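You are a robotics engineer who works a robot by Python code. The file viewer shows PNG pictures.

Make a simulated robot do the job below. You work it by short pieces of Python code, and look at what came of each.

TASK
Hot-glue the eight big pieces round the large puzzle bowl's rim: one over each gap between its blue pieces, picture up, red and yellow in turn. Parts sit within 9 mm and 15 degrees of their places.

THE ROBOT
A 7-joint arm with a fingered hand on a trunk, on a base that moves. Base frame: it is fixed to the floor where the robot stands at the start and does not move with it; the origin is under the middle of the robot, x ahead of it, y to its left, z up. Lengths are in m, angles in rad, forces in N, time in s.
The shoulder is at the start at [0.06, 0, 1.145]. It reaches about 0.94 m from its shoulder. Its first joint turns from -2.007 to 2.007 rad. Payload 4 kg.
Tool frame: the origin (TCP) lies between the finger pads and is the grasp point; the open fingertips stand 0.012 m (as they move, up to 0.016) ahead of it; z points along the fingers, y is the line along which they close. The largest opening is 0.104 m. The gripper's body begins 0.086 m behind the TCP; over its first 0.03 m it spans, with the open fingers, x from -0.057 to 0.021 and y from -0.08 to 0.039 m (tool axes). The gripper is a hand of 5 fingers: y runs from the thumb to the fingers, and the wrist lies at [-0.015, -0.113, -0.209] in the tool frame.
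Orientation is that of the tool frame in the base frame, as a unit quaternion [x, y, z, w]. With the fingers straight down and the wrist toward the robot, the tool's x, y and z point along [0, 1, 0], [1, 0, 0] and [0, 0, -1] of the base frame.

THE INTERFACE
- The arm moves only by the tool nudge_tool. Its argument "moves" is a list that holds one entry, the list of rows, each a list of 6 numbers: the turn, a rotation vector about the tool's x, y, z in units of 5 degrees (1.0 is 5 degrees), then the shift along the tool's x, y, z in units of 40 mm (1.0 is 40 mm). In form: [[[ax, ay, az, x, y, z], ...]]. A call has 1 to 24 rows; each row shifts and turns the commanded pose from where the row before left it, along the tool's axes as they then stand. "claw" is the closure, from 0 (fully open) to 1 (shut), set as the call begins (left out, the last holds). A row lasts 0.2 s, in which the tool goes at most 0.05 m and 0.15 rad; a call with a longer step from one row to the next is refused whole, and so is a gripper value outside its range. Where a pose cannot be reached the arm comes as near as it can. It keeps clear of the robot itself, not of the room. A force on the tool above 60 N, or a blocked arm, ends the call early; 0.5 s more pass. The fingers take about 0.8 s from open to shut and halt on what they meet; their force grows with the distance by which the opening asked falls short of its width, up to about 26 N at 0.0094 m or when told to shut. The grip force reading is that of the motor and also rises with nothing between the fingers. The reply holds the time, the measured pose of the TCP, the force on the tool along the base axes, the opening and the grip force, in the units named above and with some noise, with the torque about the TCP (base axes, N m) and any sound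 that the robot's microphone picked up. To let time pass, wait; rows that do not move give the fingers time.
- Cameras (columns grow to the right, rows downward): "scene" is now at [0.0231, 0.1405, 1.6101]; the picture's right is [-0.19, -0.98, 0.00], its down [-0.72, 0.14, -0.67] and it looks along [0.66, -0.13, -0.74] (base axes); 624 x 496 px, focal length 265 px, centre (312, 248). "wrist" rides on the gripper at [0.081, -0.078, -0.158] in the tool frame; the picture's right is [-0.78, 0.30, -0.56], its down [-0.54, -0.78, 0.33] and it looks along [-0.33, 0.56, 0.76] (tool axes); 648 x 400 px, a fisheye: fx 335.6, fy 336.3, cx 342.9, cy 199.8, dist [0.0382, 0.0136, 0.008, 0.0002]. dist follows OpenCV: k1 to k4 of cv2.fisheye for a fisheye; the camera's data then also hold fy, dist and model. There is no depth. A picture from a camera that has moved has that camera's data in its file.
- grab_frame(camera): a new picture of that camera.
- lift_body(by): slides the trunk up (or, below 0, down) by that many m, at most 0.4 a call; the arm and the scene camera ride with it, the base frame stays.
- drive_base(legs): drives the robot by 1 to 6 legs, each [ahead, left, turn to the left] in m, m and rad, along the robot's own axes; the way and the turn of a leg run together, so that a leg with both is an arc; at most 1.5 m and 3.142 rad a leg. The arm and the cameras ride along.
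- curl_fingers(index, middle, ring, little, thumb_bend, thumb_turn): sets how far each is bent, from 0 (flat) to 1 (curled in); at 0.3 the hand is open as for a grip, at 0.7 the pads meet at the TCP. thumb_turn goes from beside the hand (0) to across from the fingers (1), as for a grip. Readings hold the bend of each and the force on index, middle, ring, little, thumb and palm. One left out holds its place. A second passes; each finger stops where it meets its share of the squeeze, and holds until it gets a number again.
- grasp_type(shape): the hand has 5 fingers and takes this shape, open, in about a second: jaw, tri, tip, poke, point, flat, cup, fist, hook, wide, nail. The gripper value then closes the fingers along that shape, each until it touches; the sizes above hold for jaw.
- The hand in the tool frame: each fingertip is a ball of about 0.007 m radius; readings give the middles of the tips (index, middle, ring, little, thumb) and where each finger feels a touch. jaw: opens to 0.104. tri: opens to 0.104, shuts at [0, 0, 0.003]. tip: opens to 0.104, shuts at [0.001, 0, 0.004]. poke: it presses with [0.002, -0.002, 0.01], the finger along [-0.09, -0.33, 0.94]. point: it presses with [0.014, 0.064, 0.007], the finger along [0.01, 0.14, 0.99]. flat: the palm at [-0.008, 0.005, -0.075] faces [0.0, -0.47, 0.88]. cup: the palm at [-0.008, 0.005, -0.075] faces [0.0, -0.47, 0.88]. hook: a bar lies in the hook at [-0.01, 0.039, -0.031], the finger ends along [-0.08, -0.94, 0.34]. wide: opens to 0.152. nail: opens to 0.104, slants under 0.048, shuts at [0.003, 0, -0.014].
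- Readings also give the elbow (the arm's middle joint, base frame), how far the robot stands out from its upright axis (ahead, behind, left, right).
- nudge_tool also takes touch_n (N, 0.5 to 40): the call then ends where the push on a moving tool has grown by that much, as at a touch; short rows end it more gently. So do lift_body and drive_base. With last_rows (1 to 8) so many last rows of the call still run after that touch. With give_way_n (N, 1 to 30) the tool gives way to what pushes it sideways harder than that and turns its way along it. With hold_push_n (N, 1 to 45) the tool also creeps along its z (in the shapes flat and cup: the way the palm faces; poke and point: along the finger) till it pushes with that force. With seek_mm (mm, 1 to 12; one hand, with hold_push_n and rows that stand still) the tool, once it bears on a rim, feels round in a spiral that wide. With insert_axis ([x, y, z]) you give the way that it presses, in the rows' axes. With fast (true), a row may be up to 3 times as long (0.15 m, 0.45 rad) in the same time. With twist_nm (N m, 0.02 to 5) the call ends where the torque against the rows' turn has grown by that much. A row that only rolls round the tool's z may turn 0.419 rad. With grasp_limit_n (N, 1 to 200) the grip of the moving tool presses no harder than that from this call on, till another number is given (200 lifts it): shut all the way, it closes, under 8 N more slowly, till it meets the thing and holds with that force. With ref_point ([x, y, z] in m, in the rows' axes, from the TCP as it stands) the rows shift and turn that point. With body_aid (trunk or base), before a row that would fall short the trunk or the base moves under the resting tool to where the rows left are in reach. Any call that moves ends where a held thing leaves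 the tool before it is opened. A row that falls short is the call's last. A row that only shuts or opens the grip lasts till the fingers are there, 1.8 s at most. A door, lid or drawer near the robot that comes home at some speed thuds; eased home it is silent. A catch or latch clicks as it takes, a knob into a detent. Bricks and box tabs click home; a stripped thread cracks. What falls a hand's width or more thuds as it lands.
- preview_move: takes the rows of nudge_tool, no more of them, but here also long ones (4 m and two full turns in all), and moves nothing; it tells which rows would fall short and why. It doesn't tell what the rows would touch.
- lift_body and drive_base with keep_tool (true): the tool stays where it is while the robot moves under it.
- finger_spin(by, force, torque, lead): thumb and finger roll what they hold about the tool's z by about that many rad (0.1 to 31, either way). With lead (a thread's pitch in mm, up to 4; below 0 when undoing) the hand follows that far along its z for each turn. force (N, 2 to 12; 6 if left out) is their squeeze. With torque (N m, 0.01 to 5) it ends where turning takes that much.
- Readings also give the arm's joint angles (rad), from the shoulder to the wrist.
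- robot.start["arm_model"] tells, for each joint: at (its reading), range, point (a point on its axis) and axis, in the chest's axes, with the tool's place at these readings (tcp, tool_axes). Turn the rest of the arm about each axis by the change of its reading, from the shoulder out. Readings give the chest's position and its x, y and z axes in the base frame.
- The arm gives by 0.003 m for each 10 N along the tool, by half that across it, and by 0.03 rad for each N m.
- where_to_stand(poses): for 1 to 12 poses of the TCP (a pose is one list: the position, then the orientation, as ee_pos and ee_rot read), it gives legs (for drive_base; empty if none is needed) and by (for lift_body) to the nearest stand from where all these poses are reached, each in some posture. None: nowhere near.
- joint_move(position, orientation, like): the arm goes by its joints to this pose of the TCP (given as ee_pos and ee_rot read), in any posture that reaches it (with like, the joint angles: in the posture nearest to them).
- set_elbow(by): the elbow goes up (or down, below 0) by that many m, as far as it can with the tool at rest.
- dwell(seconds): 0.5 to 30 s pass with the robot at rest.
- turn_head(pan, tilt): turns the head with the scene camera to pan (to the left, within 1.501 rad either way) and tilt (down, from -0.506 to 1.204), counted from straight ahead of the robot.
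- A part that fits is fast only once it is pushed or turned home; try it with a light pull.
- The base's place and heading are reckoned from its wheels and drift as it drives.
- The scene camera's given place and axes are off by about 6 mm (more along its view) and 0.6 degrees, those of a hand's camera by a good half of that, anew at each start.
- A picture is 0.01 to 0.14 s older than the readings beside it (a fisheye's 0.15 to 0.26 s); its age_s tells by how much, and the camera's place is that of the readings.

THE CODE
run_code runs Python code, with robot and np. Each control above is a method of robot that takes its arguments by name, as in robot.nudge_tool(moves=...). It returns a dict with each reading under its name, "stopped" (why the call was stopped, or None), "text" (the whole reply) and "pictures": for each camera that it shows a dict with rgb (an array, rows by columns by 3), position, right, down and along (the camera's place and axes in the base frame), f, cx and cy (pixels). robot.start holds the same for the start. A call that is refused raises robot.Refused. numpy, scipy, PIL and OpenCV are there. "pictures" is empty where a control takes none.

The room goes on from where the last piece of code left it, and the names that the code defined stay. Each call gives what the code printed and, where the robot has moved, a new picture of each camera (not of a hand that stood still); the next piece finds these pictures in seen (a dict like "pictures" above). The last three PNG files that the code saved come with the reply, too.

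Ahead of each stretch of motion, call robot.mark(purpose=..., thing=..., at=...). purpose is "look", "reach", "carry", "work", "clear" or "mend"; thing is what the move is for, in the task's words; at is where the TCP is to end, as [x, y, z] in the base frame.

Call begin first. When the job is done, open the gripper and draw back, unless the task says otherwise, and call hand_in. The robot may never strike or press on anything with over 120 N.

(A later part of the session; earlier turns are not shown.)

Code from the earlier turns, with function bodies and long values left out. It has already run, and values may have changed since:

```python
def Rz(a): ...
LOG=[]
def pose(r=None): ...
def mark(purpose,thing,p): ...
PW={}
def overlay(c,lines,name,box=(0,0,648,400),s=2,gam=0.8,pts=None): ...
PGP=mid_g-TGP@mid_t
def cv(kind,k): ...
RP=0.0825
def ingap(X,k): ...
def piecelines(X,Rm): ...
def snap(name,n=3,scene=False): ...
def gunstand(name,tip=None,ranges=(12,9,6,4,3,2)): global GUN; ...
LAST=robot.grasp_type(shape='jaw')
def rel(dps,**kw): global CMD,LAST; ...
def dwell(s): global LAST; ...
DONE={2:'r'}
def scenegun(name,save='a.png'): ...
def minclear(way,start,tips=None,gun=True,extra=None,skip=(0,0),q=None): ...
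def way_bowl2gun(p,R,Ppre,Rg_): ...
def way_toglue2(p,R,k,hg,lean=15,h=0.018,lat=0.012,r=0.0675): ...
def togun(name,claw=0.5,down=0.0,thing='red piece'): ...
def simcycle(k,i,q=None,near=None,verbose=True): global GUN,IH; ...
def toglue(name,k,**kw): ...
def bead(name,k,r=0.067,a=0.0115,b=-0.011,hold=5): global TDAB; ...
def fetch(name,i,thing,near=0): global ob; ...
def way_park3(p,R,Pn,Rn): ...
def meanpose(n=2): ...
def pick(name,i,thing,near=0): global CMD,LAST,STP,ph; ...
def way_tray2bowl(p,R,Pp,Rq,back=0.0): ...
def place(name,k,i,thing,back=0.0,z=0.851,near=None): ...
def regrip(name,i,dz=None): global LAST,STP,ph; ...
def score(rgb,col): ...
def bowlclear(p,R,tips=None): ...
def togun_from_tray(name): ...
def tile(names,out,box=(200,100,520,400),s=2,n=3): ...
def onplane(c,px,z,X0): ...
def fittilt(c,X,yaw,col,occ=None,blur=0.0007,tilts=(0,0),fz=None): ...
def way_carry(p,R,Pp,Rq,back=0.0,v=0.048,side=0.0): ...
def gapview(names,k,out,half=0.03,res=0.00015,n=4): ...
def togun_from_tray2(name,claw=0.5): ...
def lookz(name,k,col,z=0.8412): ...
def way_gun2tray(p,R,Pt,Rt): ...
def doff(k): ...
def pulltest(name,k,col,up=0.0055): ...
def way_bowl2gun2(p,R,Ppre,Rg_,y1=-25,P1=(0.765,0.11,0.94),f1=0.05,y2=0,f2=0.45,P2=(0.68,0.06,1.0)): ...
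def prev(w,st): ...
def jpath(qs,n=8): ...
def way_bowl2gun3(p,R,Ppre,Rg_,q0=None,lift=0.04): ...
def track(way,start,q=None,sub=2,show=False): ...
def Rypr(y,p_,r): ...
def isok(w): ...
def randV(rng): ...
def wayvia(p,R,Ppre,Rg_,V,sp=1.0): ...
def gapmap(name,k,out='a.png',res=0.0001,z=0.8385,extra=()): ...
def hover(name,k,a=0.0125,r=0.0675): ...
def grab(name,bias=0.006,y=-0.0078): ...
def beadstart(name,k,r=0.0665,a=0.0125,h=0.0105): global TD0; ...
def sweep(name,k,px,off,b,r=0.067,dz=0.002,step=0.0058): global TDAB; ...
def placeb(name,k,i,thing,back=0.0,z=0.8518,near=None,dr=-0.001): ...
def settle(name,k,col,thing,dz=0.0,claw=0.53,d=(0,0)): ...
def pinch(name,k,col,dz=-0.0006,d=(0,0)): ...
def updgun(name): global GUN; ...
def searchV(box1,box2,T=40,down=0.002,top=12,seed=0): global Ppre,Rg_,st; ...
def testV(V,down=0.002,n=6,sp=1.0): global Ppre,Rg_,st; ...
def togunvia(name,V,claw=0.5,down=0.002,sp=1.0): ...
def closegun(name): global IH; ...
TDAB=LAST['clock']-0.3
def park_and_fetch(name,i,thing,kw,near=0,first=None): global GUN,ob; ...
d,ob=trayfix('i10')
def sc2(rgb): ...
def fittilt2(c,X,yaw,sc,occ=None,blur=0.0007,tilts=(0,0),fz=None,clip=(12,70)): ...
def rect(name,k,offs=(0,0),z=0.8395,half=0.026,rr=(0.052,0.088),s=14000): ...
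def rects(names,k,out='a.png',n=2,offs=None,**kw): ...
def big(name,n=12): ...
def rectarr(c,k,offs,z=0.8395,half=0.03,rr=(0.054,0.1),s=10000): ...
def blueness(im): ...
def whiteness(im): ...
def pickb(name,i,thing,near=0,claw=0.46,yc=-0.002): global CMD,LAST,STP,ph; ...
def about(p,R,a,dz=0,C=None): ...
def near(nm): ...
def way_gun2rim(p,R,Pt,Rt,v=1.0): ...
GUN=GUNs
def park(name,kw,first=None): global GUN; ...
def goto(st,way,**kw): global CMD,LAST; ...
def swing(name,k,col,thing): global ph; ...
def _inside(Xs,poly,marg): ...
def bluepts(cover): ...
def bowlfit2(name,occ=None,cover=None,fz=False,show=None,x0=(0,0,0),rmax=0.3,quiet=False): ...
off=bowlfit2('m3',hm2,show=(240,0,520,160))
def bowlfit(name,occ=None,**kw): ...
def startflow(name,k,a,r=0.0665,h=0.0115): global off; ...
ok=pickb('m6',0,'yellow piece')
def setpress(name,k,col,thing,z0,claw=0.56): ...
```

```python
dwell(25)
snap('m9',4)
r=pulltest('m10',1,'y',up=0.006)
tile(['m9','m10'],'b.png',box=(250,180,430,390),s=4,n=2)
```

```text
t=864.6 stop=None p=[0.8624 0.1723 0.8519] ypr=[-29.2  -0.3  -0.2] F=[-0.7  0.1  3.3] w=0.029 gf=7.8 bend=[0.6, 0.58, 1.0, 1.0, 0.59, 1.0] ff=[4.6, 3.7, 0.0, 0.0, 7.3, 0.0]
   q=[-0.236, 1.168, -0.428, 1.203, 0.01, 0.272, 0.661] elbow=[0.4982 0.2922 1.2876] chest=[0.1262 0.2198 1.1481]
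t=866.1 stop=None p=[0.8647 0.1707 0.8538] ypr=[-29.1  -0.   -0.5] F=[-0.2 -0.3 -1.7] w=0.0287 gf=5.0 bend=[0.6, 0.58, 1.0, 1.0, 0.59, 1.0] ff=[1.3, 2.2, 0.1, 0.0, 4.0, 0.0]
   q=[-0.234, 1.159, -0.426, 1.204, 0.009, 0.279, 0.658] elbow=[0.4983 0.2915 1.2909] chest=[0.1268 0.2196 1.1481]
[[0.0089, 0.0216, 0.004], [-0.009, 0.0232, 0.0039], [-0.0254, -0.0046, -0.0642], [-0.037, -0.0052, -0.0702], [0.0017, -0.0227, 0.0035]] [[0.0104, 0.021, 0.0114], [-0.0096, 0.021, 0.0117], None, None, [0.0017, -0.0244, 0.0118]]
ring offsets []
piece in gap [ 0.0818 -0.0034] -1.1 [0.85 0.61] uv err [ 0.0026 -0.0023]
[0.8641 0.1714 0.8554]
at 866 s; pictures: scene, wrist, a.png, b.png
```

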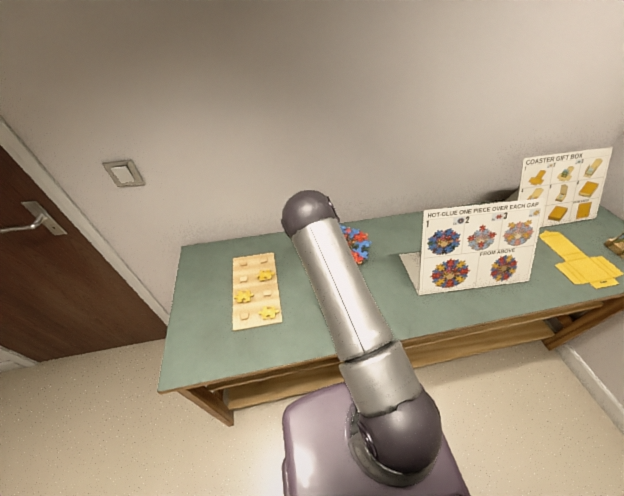

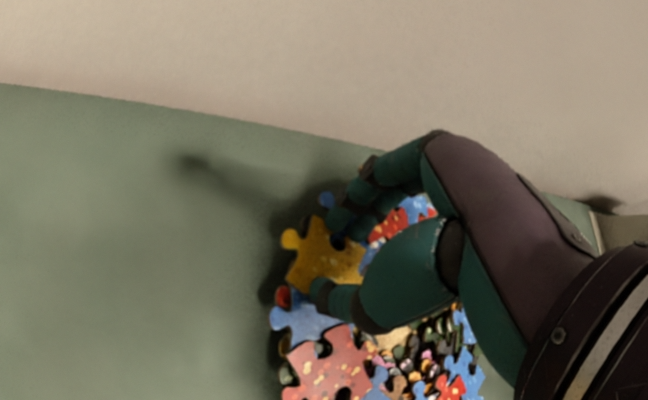

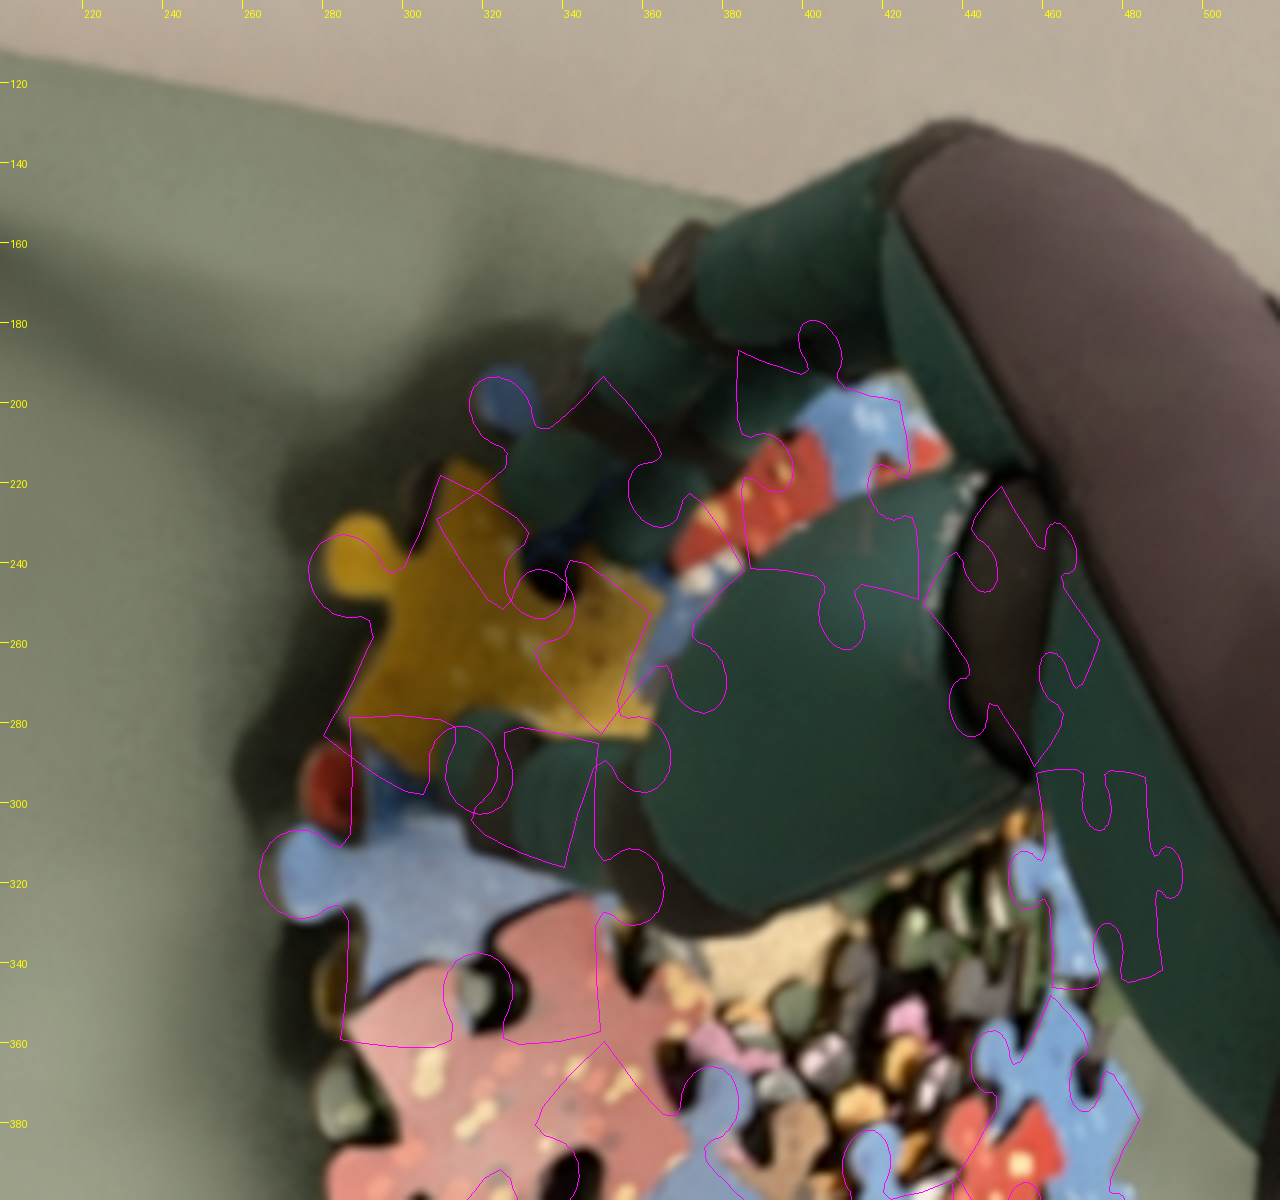

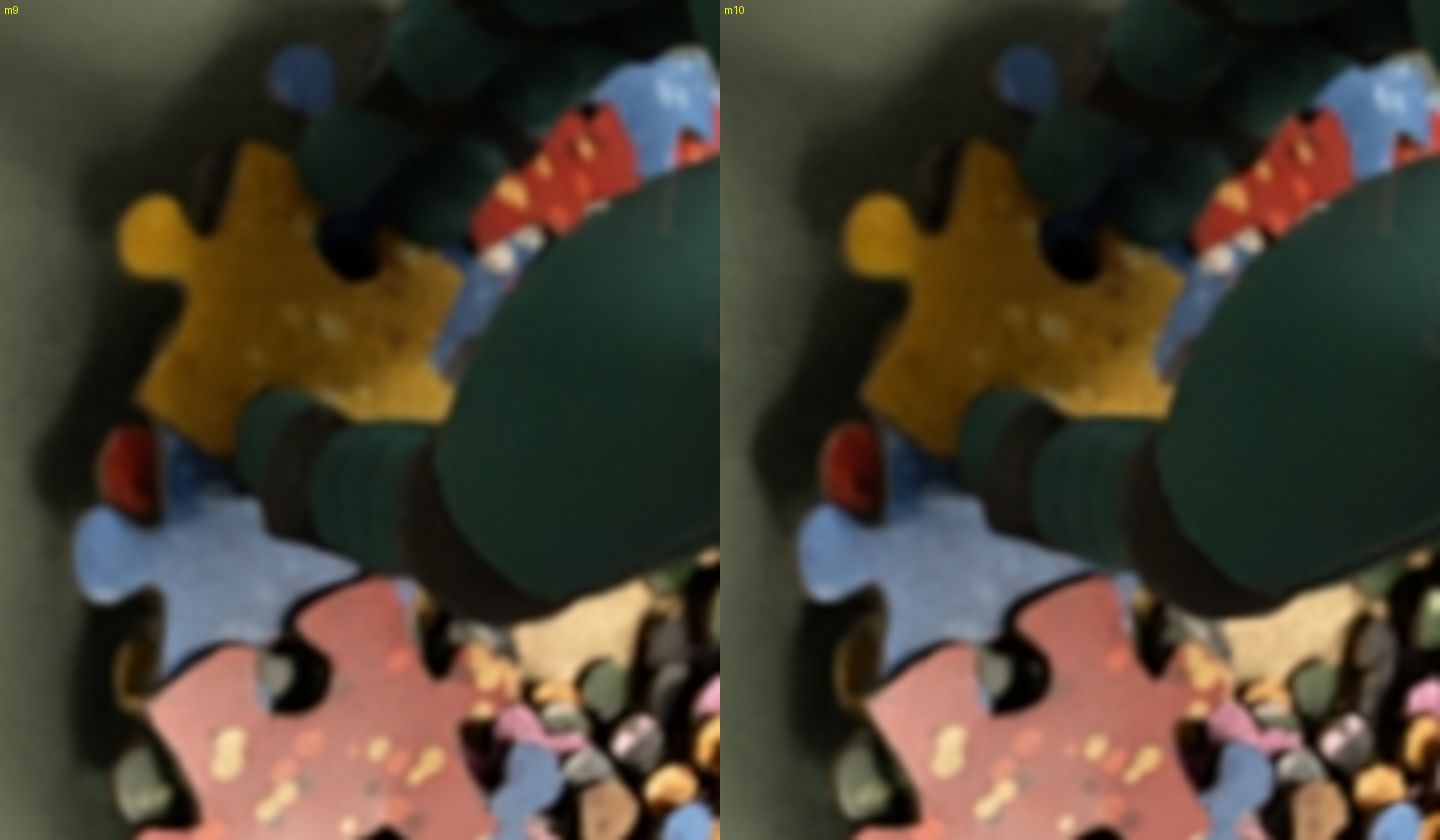

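```python
DONE[1]='y'; updgun('m5b'); print(GUN['tip'])
searchV([(0.76,0.85),(0.08,0.18),(0.92,0.99),(-35,10),(-20,15),(-20,25)],[(0.64,0.73),(0.04,0.1),(0.97,1.02),(-25,15),(-20,15),(10,50)],T=25,down=0.003)
```

```text
scene gun tip [0.6274 0.1481 0.9395] h 4.9 handle [0.5034 0.1374] score 229.5
[0.6304 0.1491 0.9395]
451 tried 154 good
0.38 18 1.5 [[0.84, 0.17, 0.96, -18.02, 4.95, 11.92], [0.7, 0.09, 1.0, -4.36, -1.91, 45.56]] [ 1.7  1.7  0.9  1.6  0.1  1.1 -1. ]
0.44 18 1.7 [[0.79, 0.1, 0.92, -13.53, 6.04, 16.59], [0.67, 0.09, 1.01, 3.26, -3.68, 31.19]] [ 1.7  1.7  1.   1.6  0.1  1.1 -0.9]
0.16 19 1.2 [[0.84, 0.14, 0.98, -19.85, 6.75, 14.37], [0.69, 0.05, 0.99, -13.37, 13.84, 35.78]] [ 1.6  1.5  0.8  1.6  0.3  1.1 -1.1]
0.2 19 1.2 [[0.78, 0.08, 0.98, -17.71, 10.31, 11.14], [0.67, 0.06, 0.99, -0.32, -0.59, 40.81]] [ 1.6  1.6  0.8  1.6  0.3  1.1 -1.1]
0.31 19 1.3 [[0.77, 0.09, 0.92, -7.75, 7.04, 2.04], [0.68, 0.09, 0.97, 13.7, 2.46, 43.03]] [ 1.7  1.6  0.9  1.6  0.2  1.1 -1. ]
0.05 19 1.3 [[0.81, 0.16, 0.94, -25.11, 14.1, 11.36], [0.65, 0.05, 1.0, 6.32, 13.36, 32.32]] [ 1.6  1.5  0.7  1.6  0.4  1.2 -1.2]
0.33 19 1.3 [[0.82, 0.1, 0.93, -9.47, 13.81, 19.49], [0.69, 0.08, 0.98, -15.8, -0.08, 44.86]] [ 1.7  1.6  0.9  1.6  0.2  1.1 -1. ]
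0.38 19 1.3 [[0.77, 0.08, 0.93, -27.15, 6.27, 9.93], [0.71, 0.09, 0.97, -15.11, 12.5, 31.42]] [ 1.7  1.7  0.9  1.6  0.1  1.1 -1. ]
0.37 19 1.4 [[0.79, 0.16, 0.94, -19.46, 11.1, 21.21], [0.69, 0.05, 0.98, 6.66, -6.73, 47.13]] [ 1.7  1.6  0.9  1.6  0.1  1.1 -1. ]
0.38 19 1.4 [[0.82, 0.09, 0.93, -1.7, 4.34, 14.88], [0.72, 0.05, 1.01, 7.46, -11.49, 29.57]] [ 1.7  1.7  0.9  1.6  0.1  1.1 -1. ]
0.23 19 1.4 [[0.79, 0.12, 0.95, -20.28, 6.59, 3.81], [0.64, 0.06, 0.98, -1.18, 9.38, 39.73]] [ 1.6  1.6  0.8  1.6  0.3  1.1 -1.1]
0.42 19 1.5 [[0.84, 0.15, 0.94, -9.77, 1.67, 18.86], [0.69, 0.09, 1.01, 14.87, -8.06, 30.63]] [ 1.7  1.7  1.   1.6  0.1  1.1 -0.9]
at 866 s; pictures: none, as the robot has not moved
```

```python
V1=[(0.80,0.13,0.96,-20,11,10),(0.67,0.055,0.995,-3,10,35)]
testV(V1,down=0.003)
V1b=[(0.80,0.13,0.96,-20,12,6),(0.66,0.055,0.995,-5,14,32)]
testV(V1b,down=0.003)
# timing data of earlier moves: duration against joint travel
for j in range(1,len(LOG)):
    a,b=LOG[j-1],LOG[j]; p0,p1=pose(a)[0],pose(b)[0]
    if p0[1]>0.4 and p1[1]<0.2 and p0[2]<0.835 and p1[2]<0.86 and p1[0]>0.7:
        print(j,round(b['clock']-a['clock'],1),p0.round(2),p1.round(2),(np.array(b['joint angles'])-a['joint angles']).round(2))
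    if p1[1]>0.4 and p0[1]<0.2 and p0[0]<0.53 and p1[2]<0.86:
        print('fetch',j,round(b['clock']-a['clock'],1),p1.round(2),np.round(b['joint angles'],2),(np.array(b['joint angles'])-a['joint angles']).round(2))
```

```text
[(0.8, 0.13, 0.96, -20, 11, 10), (0.67, 0.055, 0.995, -3, 10, 35)] [[0.8, 1.2, 1.4], [0.7, 1.2, 1.4], [0.8, 1.2, 1.1], [0.8, 1.2, 1.3], [0.8, 1.2, 1.4], [0.7, 1.2, 1.1]] True
   rows 18 {'table': (57, 17), 'card': (51, 12), 'bowl': (31, 4), 'gun': (40, 17)} ik 0.0002 dq [1.4 0.6 1.1 0.4 0.5 0.6 1.3] q [ 1.59  1.52  0.76  1.58  0.38  1.16 -1.16]
[(0.8, 0.13, 0.96, -20, 12, 6), (0.66, 0.055, 0.995, -5, 14, 32)] [[0.7, 1.2, 1.2], [0.7, 1.2, 1.3], [0.7, 1.2, 1.3], [0.7, 1.2, 1.0], [0.7, 1.2, 1.0], [0.8, 1.2, 1.5]] True
   rows 19 {'table': (57, 18), 'card': (53, 13), 'bowl': (30, 4), 'gun': (40, 18)} ik 0.0002 dq [1.2 0.6 1.  0.5 0.5 0.6 1.1] q [ 1.54  1.48  0.69  1.58  0.46  1.18 -1.22]
fetch 40 5.9 [0.81 0.42 0.85] [-0.69  1.17 -0.56  1.31  0.8   0.22 -0.14] [-1.96 -0.24 -0.86 -0.28 -0.1  -1.24  1.43]
fetch 88 4.3 [0.82 0.42 0.85] [-0.54  1.12 -0.32  1.29  0.    0.17  0.49] [-2.06 -0.39 -0.96 -0.47 -0.56 -0.84  1.89]
92 2.2 [0.82 0.42 0.83] [0.8  0.18 0.85] [ 0.98 -0.1   0.74  0.19 -0.36 -0.06 -0.72]
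fetch 117 4.8 [0.75 0.5  0.85] [-0.81  1.09 -0.45  1.43  0.19  0.12  0.46] [-2.69 -0.7  -1.38 -0.4   0.23 -0.72  1.39]
fetch 166 4.5 [0.67 0.42 0.85] [-0.78  0.91 -0.36  1.82  1.07 -0.13 -0.39] [-2.54 -0.72 -1.13 -0.02  0.73 -1.    0.9 ]
fetch 191 4.5 [0.67 0.43 0.85] [-0.67  0.88 -0.22  1.83  1.1  -0.21 -0.52] [-2.2  -0.61 -0.84  0.05  0.53 -1.22  0.84]
195 2.5 [0.67 0.42 0.82] [0.74 0.08 0.85] [ 0.55  0.06 -0.02 -0.34  1.3  -0.39 -0.7 ]
fetch 221 4.5 [0.74 0.5  0.85] [-0.93  1.12 -0.59  1.45  0.46  0.17  0.38] [-2.22 -0.27 -0.96 -0.3  -0.43 -1.05  1.9 ]
225 2.6 [0.75 0.5  0.82] [0.9  0.12 0.85] [ 0.62  0.38 -0.52 -0.84  0.04  0.92  0.95]
fetch 242 4.2 [0.59 0.5  0.85] [-0.08  1.06  0.79  1.92  1.08 -0.91 -1.01] [-1.38 -0.33  0.44  0.15  0.17 -2.13  0.59]
fetch 260 4.4 [0.59 0.5  0.85] [-0.26  0.94  0.58  1.93  1.17 -0.78 -0.87] [-1.74 -0.53  0.04  0.14  0.47 -1.83  0.56]
264 3.7 [0.59 0.5  0.82] [0.84 0.02 0.85] [ 0.73  0.16 -0.43 -0.84 -0.41  1.25 -0.41]
fetch 300 4.5 [0.82 0.5  0.85] [-0.69  1.2  -0.41  1.12 -0.02  0.31  0.69] [-2.22 -0.24 -1.02 -0.71 -0.63 -0.64  2.09]
304 3.1 [0.82 0.5  0.82] [0.86 0.17 0.85] [ 0.45 -0.1  -0.02  0.11  0.03  0.   -0.03]
at 866 s; pictures: scene, wrist
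```

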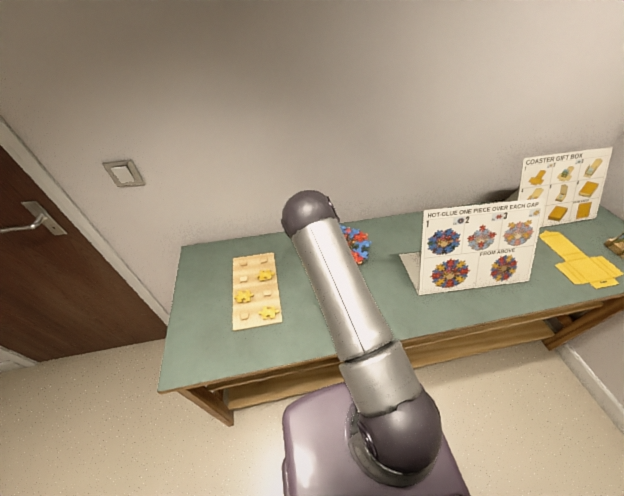

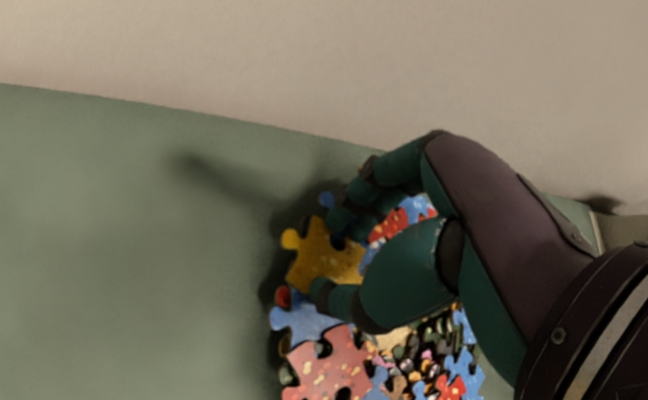

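```python
mark('clear','yellow piece',pose()[0])
ok=togunvia('n1',V1b,claw=0.56,down=0.003); print(ok,GUN['tip'])
```

```text
rows 19 {'table': (57, 18), 'card': (53, 13), 'bowl': (30, 4), 'gun': (40, 18)} ik 0.0002 dq [1.2 0.6 1.  0.5 0.5 0.6 1.1] q [ 1.54  1.48  0.69  1.58  0.46  1.18 -1.22]
t=871.8 stop=None p=[0.5111 0.0726 0.8903] ypr=[  7.  -10.6  74.7] F=[-0.1 -0.  -1.2] w=0.046 gf=0.1 bend=[0.52, 0.52, 0.95, 0.96, 0.52, 1.0] ff=[0.0, 0.0, 0.0, 0.0, 0.0, 0.0]
   q=[1.553, 1.494, 0.712, 1.576, 0.438, 1.175, -1.208] elbow=[ 0.1888 -0.1287  1.1733] chest=[0.1237 0.2172 1.1472]
   err mm [-1.3  1.2  0.8] deg [-0.    0.05  0.07]
   rows 19  took 5.7
t=872.7 stop=None p=[0.5112 0.0727 0.8898] ypr=[  7.  -10.6  74.7] F=[-0.3  0.6  0.2] w=0.1029 gf=0.1 bend=[0.33, 0.3, 0.36, 0.41, 0.3, 0.97] ff=[0.0, 0.0, 0.1, 0.0, 0.0, 0.1]
   q=[1.552, 1.496, 0.71, 1.576, 0.438, 1.175, -1.208] elbow=[ 0.1888 -0.1287  1.1733] chest=[0.1237 0.2171 1.1472]
track [0.6292 0.1494 0.9407] [4.1 0.  0. ] n 102 / 104 med 0.26 inl 1.0
True [0.6292 0.1494 0.9395]
at 873 s; pictures: scene, wrist, a.png
```

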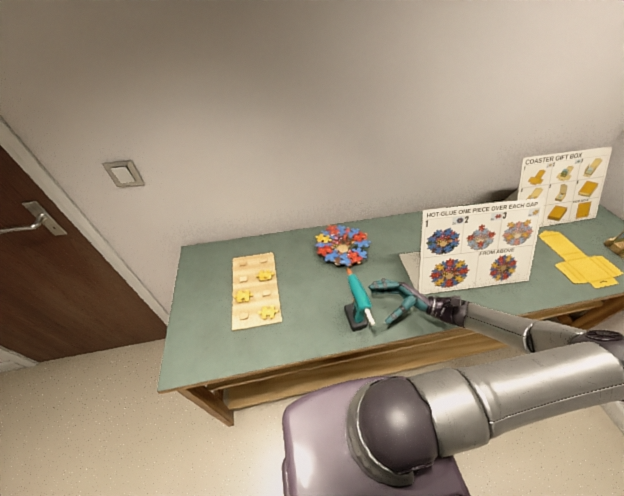

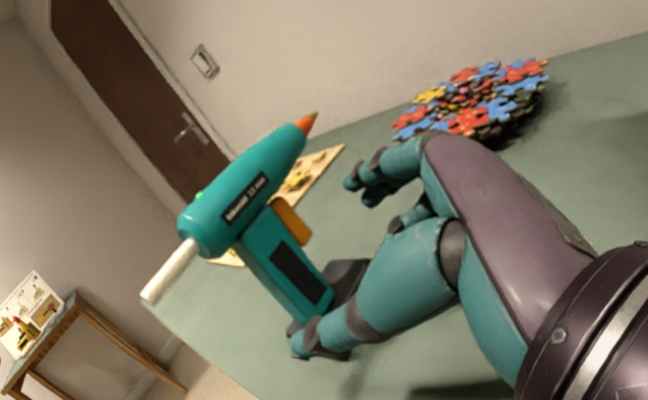

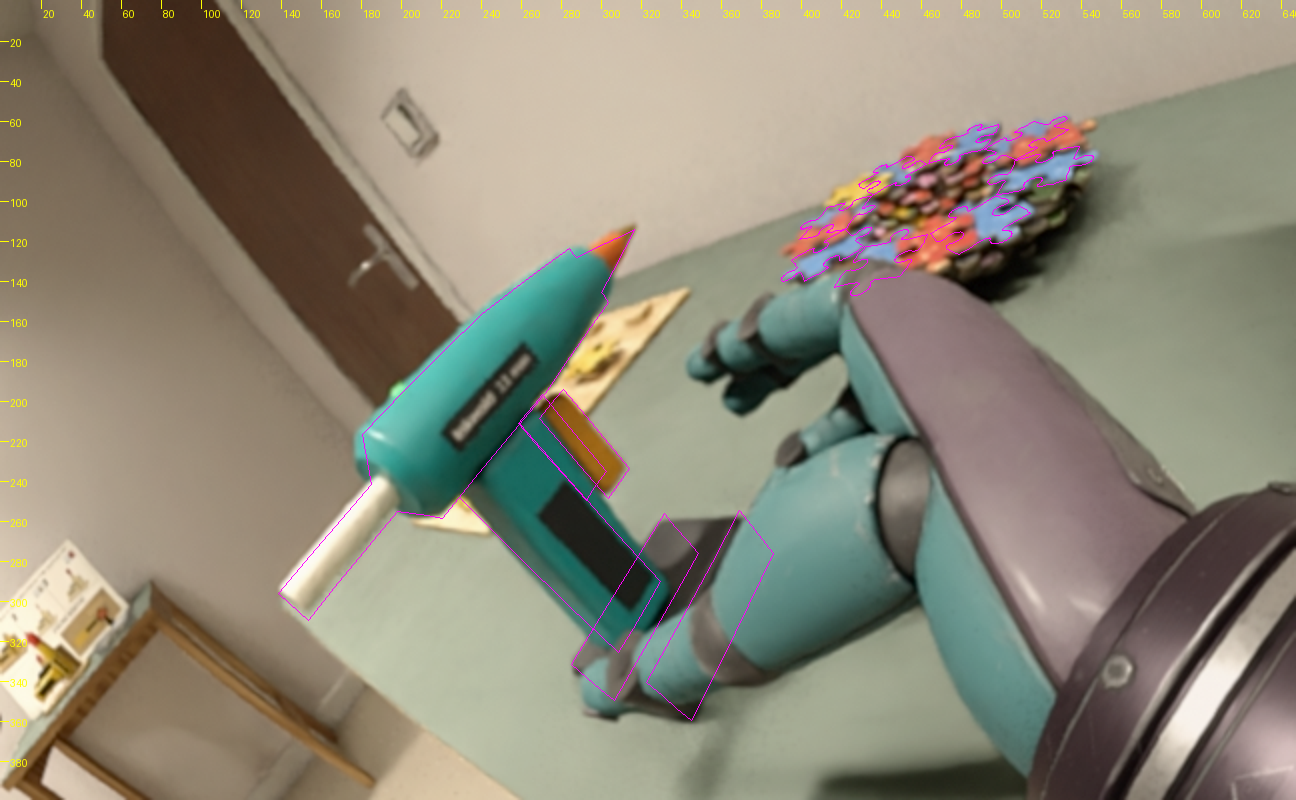

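```python
ok=grab('n2',bias=0.0025,y=-0.007); print(ok)
if ok: print(hover('n3',3,a=-0.0135,r=0.0665))
```

```text
t=874.4 stop=None p=[0.5057 0.1346 0.8728] ypr=[  7.  -10.6  74.7] F=[-0.1  0.1 -0.6] w=0.0983 gf=0.0 bend=[0.33, 0.3, 0.3, 0.31, 0.33, 0.97] ff=[0.1, 0.1, 0.0, 0.0, 0.0, 0.0]
   q=[1.557, 1.543, 0.707, 1.721, 0.443, 1.012, -1.295] elbow=[ 0.1889 -0.131   1.1581] chest=[0.1237 0.2173 1.1472]
   err mm [-0.6  0.2  0.3] deg [-0.    0.05  0.02]
   rows 6  took 1.7
   offset [ 0.0019 -0.0067  0.0033]
t=878.7 stop=None p=[0.5059 0.1343 0.8729] ypr=[  6.9 -10.6  74.7] F=[0.2 0.6 0.4] w=0.0442 gf=8.3 bend=[0.4, 0.61, 0.55, 0.55, 0.56, 1.0] ff=[0.5, 5.7, 0.1, 0.0, 6.0, 0.0]
   q=[1.557, 1.543, 0.707, 1.721, 0.443, 1.012, -1.295] elbow=[ 0.1889 -0.131   1.1581] chest=[0.1236 0.2174 1.1472]
[[0.0052, 0.0447, 0.0048], [-0.0117, 0.019, 0.0041], [-0.0273, 0.0272, -0.0001], [-0.0418, 0.0294, -0.0124], [0.001, -0.0248, 0.0026]] [[0.0073, 0.0381, 0.005], [-0.0103, 0.0135, 0.0051], None, None, [0.0003, -0.0202, 0.0034]]
track [0.6286 0.1487 0.9405] [ 3.5 -0.1  0.4] n 96 / 104 med 0.25 inl 0.98
   tip px [359.1  69.8]
fingers on gun [[-0.0796, 0.0009, -0.0542], [-0.1016, -0.0057, -0.0747], [-0.147, -0.0065, -0.0702]]
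False
at 879 s; pictures: scene, wrist
```

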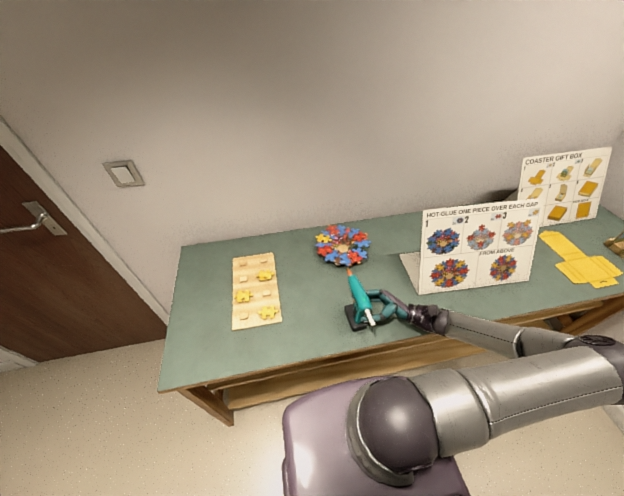

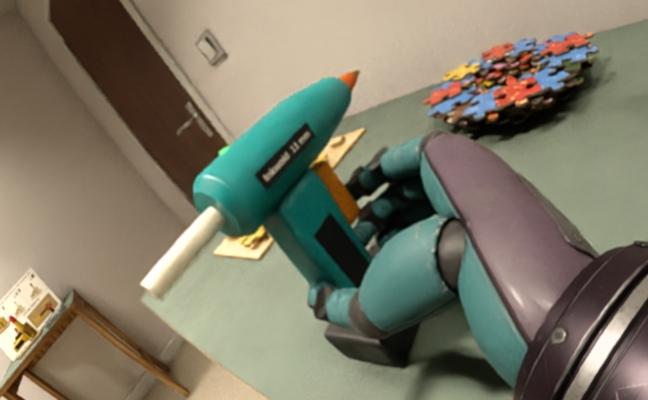

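```python
def regrab(name,d=(-0.0015,0.002,0)):
    mark('mend','glue gun',pose()[0]+GUN['R']@np.array(d))
    dd=GUN['R']@np.array(d,float)
    rel([[0,0,0.0001],dd/2,dd/2-[0,0,0.0001]],claw=0.08,grasp_limit_n=200); print(LAST['fingertips'],LAST.get('touch'))
    snap(name+'g',3); gunstand(name+'g',ranges=(4,3,2)); print('   offset',GUN['R'].T@(PW[name+'g'][0]-GUN['tip'])-PGP)
    return closegun(name)
ok=regrab('n2b'); print(ok)
if ok: print(hover('n3',3,a=-0.0135,r=0.0665))
```

```text
t=880.7 stop=None p=[0.5043 0.1377 0.8733] ypr=[  7.  -10.6  74.7] F=[ 0.2 -1.1 -0.1] w=0.0938 gf=0.0 bend=[0.34, 0.33, 0.33, 0.34, 0.34, 0.98] ff=[0.1, 0.0, 0.1, 0.0, 0.0, 0.0]
   q=[1.56, 1.543, 0.705, 1.73, 0.443, 1.005, -1.3] elbow=[ 0.186  -0.1304  1.1572] chest=[0.1237 0.2173 1.1472]
[[0.0056, 0.0546, 0.0041], [-0.0094, 0.0548, 0.0044], [-0.0271, 0.056, 0.0], [-0.0428, 0.0541, -0.0168], [0.0002, -0.056, 0.0025]] None
track [0.6271 0.15   0.9404] [3.9 0.  0. ] n 93 / 104 med 0.26 inl 0.99
   offset [ 0.0031 -0.0061  0.0048]
t=884.0 stop=None p=[0.5047 0.1379 0.8733] ypr=[  6.8 -10.5  74.7] F=[-0.2 -1.   0. ] w=0.0451 gf=8.1 bend=[0.41, 0.61, 0.54, 0.54, 0.56, 1.0] ff=[1.1, 4.3, 0.0, 0.0, 5.3, 0.0]
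   q=[1.559, 1.545, 0.707, 1.73, 0.443, 1.005, -1.3] elbow=[ 0.186  -0.1304  1.1572] chest=[0.1238 0.2172 1.1472]
[[0.0064, 0.0439, 0.0053], [-0.0111, 0.0192, 0.0043], [-0.0278, 0.0285, -0.0008], [-0.042, 0.0304, -0.0121], [-0.0005, -0.025, 0.0034]] [[0.0068, 0.0377, 0.0052], [-0.0101, 0.0145, 0.0043], None, None, [-0.0014, -0.0207, 0.0039]]
track [0.6273 0.1517 0.9414] [ 4.9 -0.1  0.3] n 95 / 104 med 0.25 inl 0.98
   tip px [358.6  68.8]
fingers on gun [[-0.081, 0.0035, -0.0542], [-0.1021, -0.003, -0.075], [-0.1475, -0.0026, -0.0727]]
False
at 884 s; pictures: scene, wrist
```

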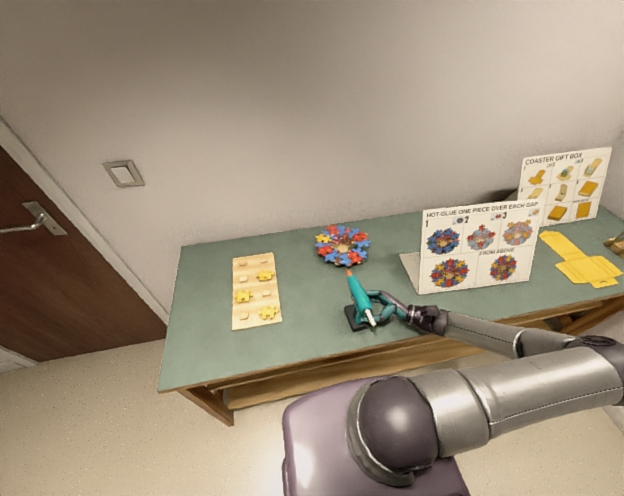

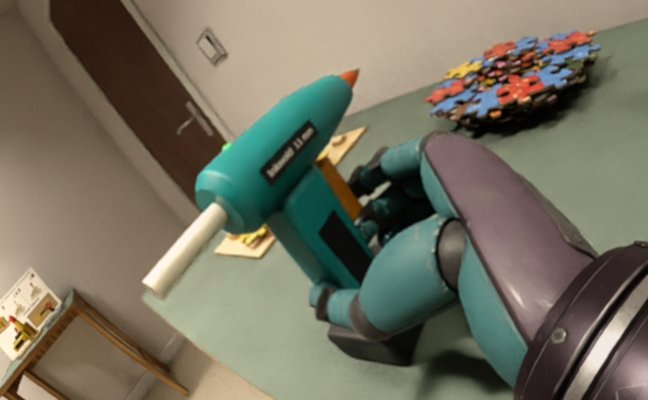

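```python
ok=regrab('n2c',d=(-0.003,-0.001,-0.002)); print(ok)
if ok: print(hover('n3',3,a=-0.0135,r=0.0665))
```

```text
t=886.1 stop=None p=[0.5021 0.1358 0.8723] ypr=[  7.  -10.6  74.7] F=[ 0.1  0.3 -0.1] w=0.0941 gf=0.1 bend=[0.34, 0.33, 0.33, 0.35, 0.34, 0.98] ff=[0.0, 0.0, 0.1, 0.1, 0.1, 0.1]
   q=[1.566, 1.545, 0.7, 1.73, 0.438, 1.011, -1.304] elbow=[ 0.1833 -0.13    1.1603] chest=[0.1237 0.2173 1.1472]
[[0.0057, 0.055, 0.0038], [-0.0113, 0.0554, 0.0041], [-0.0276, 0.0563, 0.0006], [-0.0421, 0.0535, -0.0182], [0.0, -0.0569, 0.0034]] None
track [0.6259 0.1523 0.9409] [5.  0.1 0. ] n 94 / 104 med 0.25 inl 0.98
   offset [ 0.0004 -0.0058  0.0038]
t=890.0 stop=None p=[0.5034 0.136  0.8719] ypr=[  7.  -10.6  74.7] F=[1.1 0.2 2.1] w=0.0443 gf=8.2 bend=[0.43, 0.62, 0.56, 0.3, 0.55, 1.0] ff=[3.8, 2.8, 0.1, 0.0, 5.3, 0.0]
   q=[1.564, 1.545, 0.702, 1.728, 0.44, 1.011, -1.302] elbow=[ 0.1863 -0.1295  1.1591] chest=[0.1238 0.2172 1.1472]
[[0.0061, 0.0421, 0.0035], [-0.0116, 0.0176, 0.0042], [-0.0266, 0.0254, -0.0002], [-0.0429, 0.057, -0.02], [0.0002, -0.0261, 0.003]] [[0.0069, 0.0376, 0.0038], [-0.0099, 0.0133, 0.0034], None, None, [-0.0009, -0.0208, 0.004]]
track [0.6233 0.149  0.9396] [ 4.1 -0.   0.2] n 96 / 104 med 0.24 inl 0.98
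   tip px [358.3  67.7]
fingers on gun [[-0.0814, 0.0015, -0.0551], [-0.1022, -0.0036, -0.0765], [-0.1473, -0.0038, -0.073]]
True
   rows 19 {'table': (27, 3), 'bowl': (36, 16)} ik 0.0001 dq [0.3 0.2 0.1 0.1 0.4 0.2 0.7] q [1.13 1.12 0.71 1.87 1.16 0.63 0.21]
t=894.4 stop=None p=[0.6886 0.1725 0.9728] ypr=[  8.2  69.  134.2] F=[ 0.9 -0.8 -3.5] w=0.0413 gf=14.6 bend=[0.44, 0.61, 0.58, 0.47, 0.55, 1.0] ff=[6.8, 7.6, 0.0, 0.1, 10.9, 0.0]
   q=[1.14, 1.133, 0.712, 1.871, 1.161, 0.625, 0.192] elbow=[ 0.3166 -0.0676  1.2986] chest=[0.1253 0.2186 1.1492]
   err mm [ 0.4  0.4 -0.5] deg [-0.23 -0.4   0.06]
   rows 19  took 4.4
[[0.006, 0.0405, 0.0042], [-0.0127, 0.0175, 0.0041], [-0.0269, 0.0224, 0.0002], [-0.0419, 0.0391, -0.0122], [0.0001, -0.0252, 0.0023]] [[0.0061, 0.0362, 0.0044], [-0.0112, 0.0143, 0.0042], None, None, [-0.0019, -0.0197, 0.0028]]
track [0.7636 0.1432 0.858 ] [28.9 76.2 75.7] n 90 / 104 med 0.24 inl 0.93
   tip px [353.5  66.2]
tip in gap [ 0.0674 -0.0087  0.0198]
fingers on gun [[-0.0855, 0.0002, -0.0555], [-0.1052, -0.0052, -0.077], [-0.1493, -0.0073, -0.0705]]
ring offsets []
n3 bowl dx,dy,dphi,dz [ 1.44 -1.17  0.38 -0.  ] corr 0.93 n 3103
[ 1.4438 -1.1684  0.3808 -0.    ]
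at 894 s; pictures: scene, wrist, a.png, b.png
```

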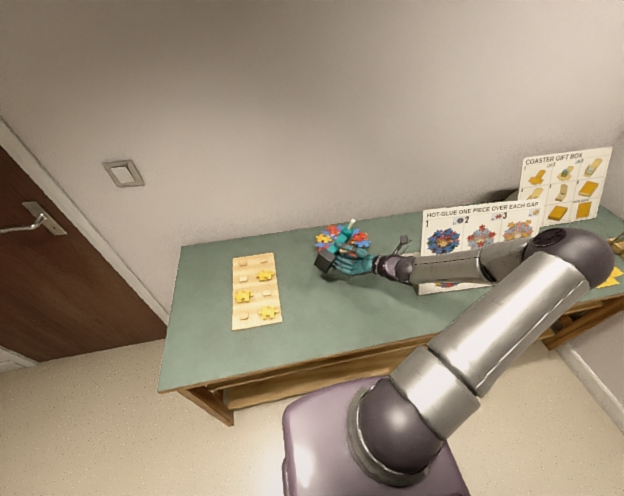

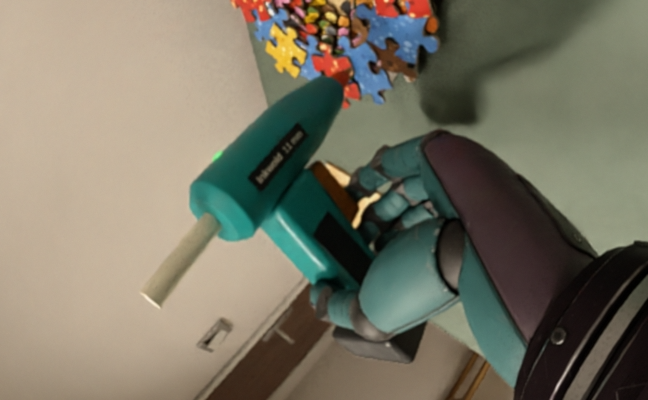

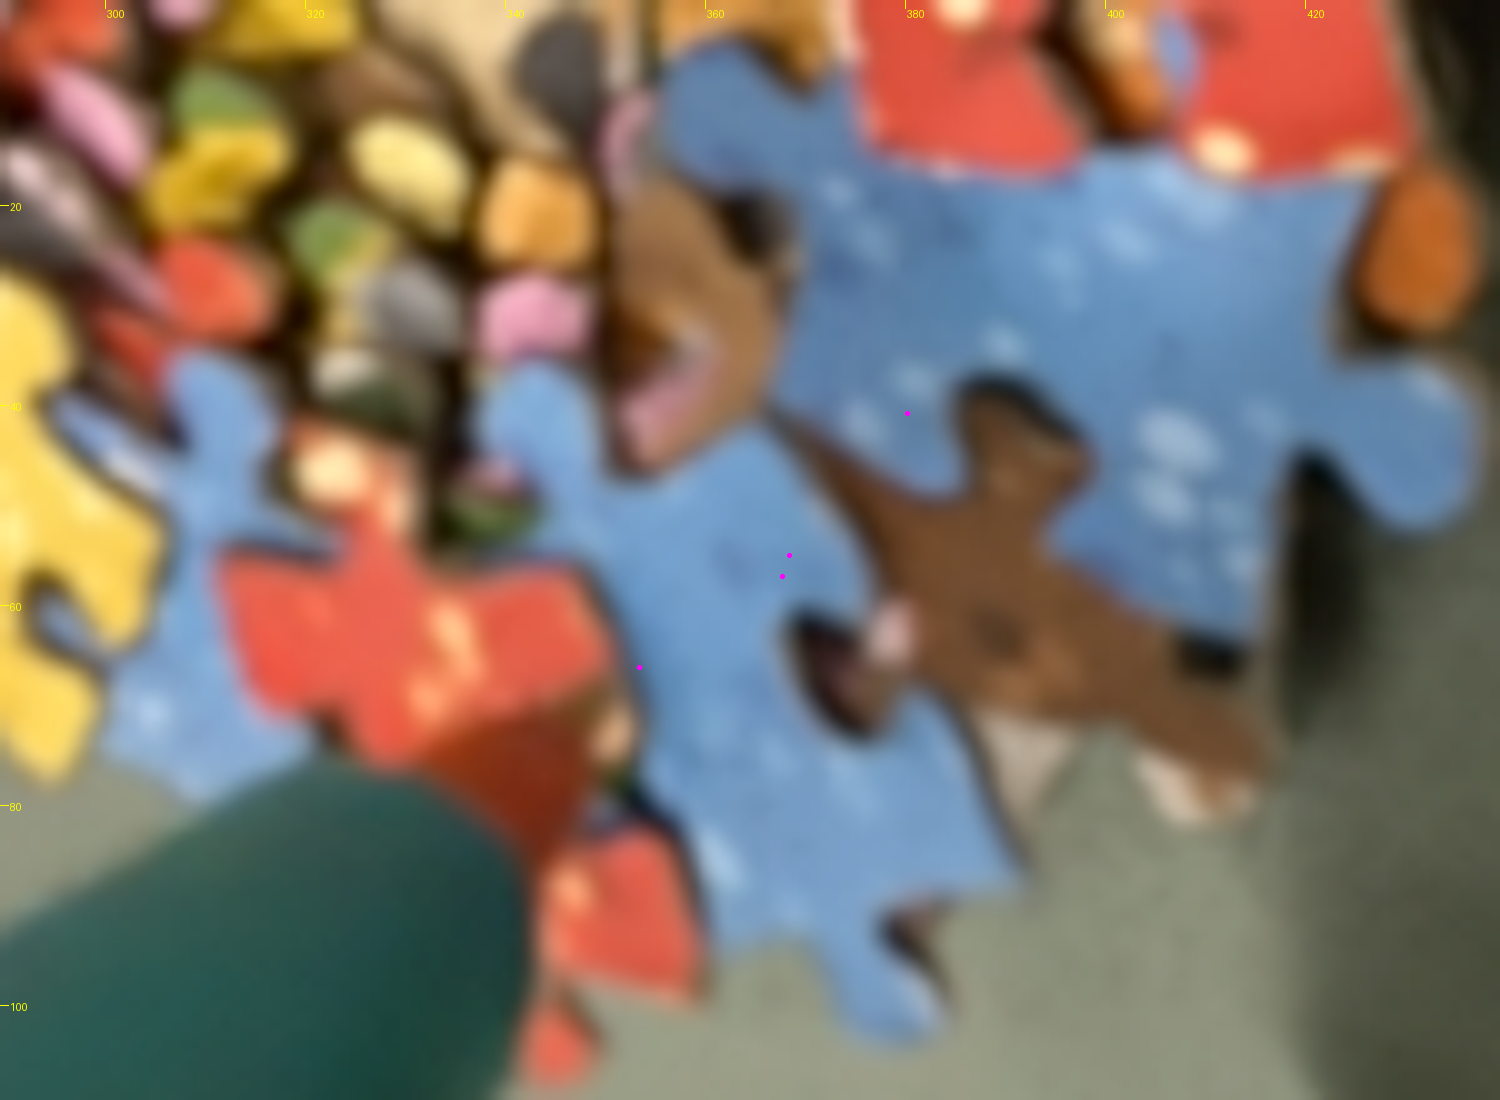

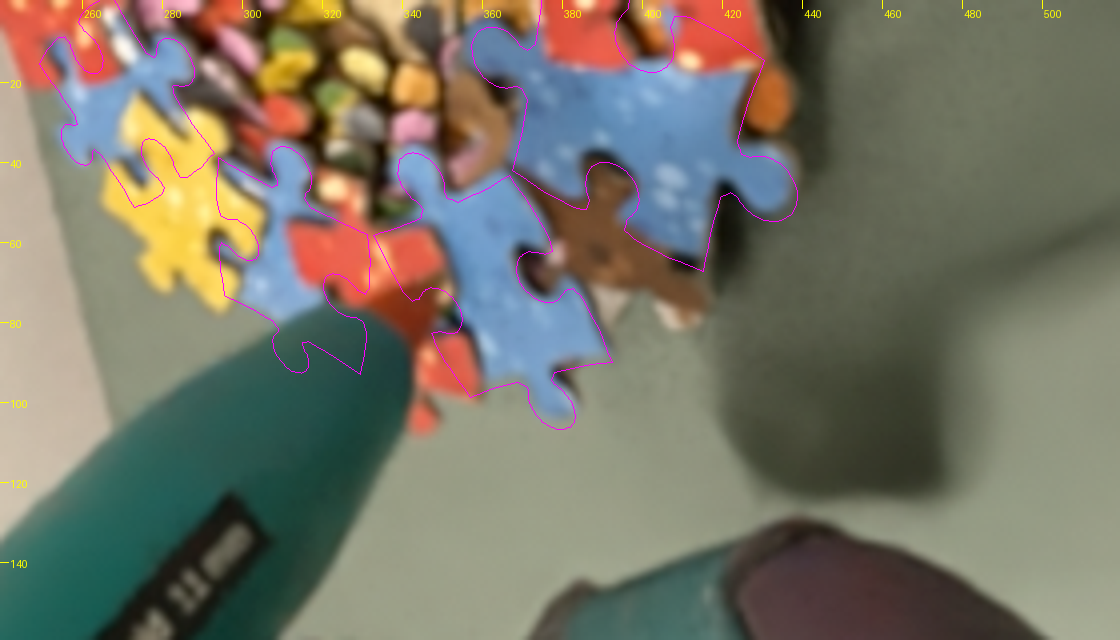

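```python
T,Rg=startflow('n4',3,-0.0135)
```

```text
t=895.7 stop=None p=[0.6869 0.1732 0.9666] ypr=[  8.2  69.  134.2] F=[ 0.8  0.5 -4. ] w=0.037 gf=26.0 bend=[0.45, 0.61, 0.59, 0.49, 0.58, 1.0] ff=[11.3, 13.6, 0.0, 0.1, 21.3, 0.1]
   q=[1.138, 1.152, 0.71, 1.868, 1.164, 0.618, 0.173] elbow=[ 0.3157 -0.0703  1.29  ] chest=[0.1253 0.2186 1.1492]
   err mm [-0.3 -0.5  1.3] deg [0. 0. 0.]
[[0.0052, 0.0397, 0.0041], [-0.012, 0.0191, 0.004], [-0.0274, 0.0221, 0.001], [-0.0422, 0.0375, -0.0116], [-0.0002, -0.0231, 0.003]] [[0.0059, 0.0351, 0.0051], [-0.0108, 0.0159, 0.0039], None, None, [-0.002, -0.0191, 0.0027]]
track [0.7616 0.1432 0.8501] [30.6 76.3 77.9] n 87 / 104 med 0.26 inl 0.95
   tip px [356.1  65.6]
tip in gap [ 0.0691 -0.0077  0.0118]
fingers on gun [[-0.0869, 0.001, -0.0562], [-0.1044, -0.004, -0.0759], [-0.1479, -0.0054, -0.0708]]
n4 bowl dx,dy,dphi,dz [ 1.87 -1.41  0.48 -0.  ] corr 0.94 n 3184
dab would land [ 0.0676 -0.0111]
t=896.7 stop=None p=[0.6869 0.1732 0.9666] ypr=[  8.   69.1 134.1] F=[-0.4 -0.2 -3.5] w=0.0457 gf=20.5 bend=[0.45, 0.58, 0.59, 0.5, 0.58, 1.0] ff=[12.8, 9.2, 0.1, 0.0, 18.4, 0.0]
   q=[1.138, 1.152, 0.71, 1.868, 1.164, 0.618, 0.173] elbow=[ 0.3157 -0.0703  1.29  ] chest=[0.1253 0.2186 1.1492]
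   tips [[0.0052, 0.0397, 0.0041], [-0.0121, 0.0208, 0.006], [-0.0274, 0.0221, 0.001], [-0.0418, 0.0358, -0.0121], [0.0, -0.0212, 0.0026]] touch [[0.0059, 0.035, 0.0042], [-0.0112, 0.0161, 0.0067], None, None, [-0.001, -0.0173, 0.0019]]
[[0.0052, 0.0397, 0.0041], [-0.0121, 0.0208, 0.006], [-0.0274, 0.0221, 0.001], [-0.0418, 0.0358, -0.0121], [0.0, -0.0212, 0.0026]] [[0.0059, 0.035, 0.0042], [-0.0112, 0.0161, 0.0067], None, None, [-0.001, -0.0173, 0.0019]]
track [0.7628 0.1431 0.8495] [30.7 74.4 81.3] n 92 / 104 med 0.27 inl 0.93
   tip px [355.4  64.6]
tip in gap [ 0.068  -0.0082  0.0112]
fingers on gun [[-0.0881, -0.0, -0.0565], [-0.1041, -0.0036, -0.0762], [-0.1475, -0.0055, -0.0698]]
dab would land [ 0.0666 -0.0116]
n4f bowl dx,dy,dphi,dz [ 1.85 -1.58  0.36  0.  ] corr 0.9 n 3184
at 897 s; pictures: scene, wrist, a.png, b.png
```

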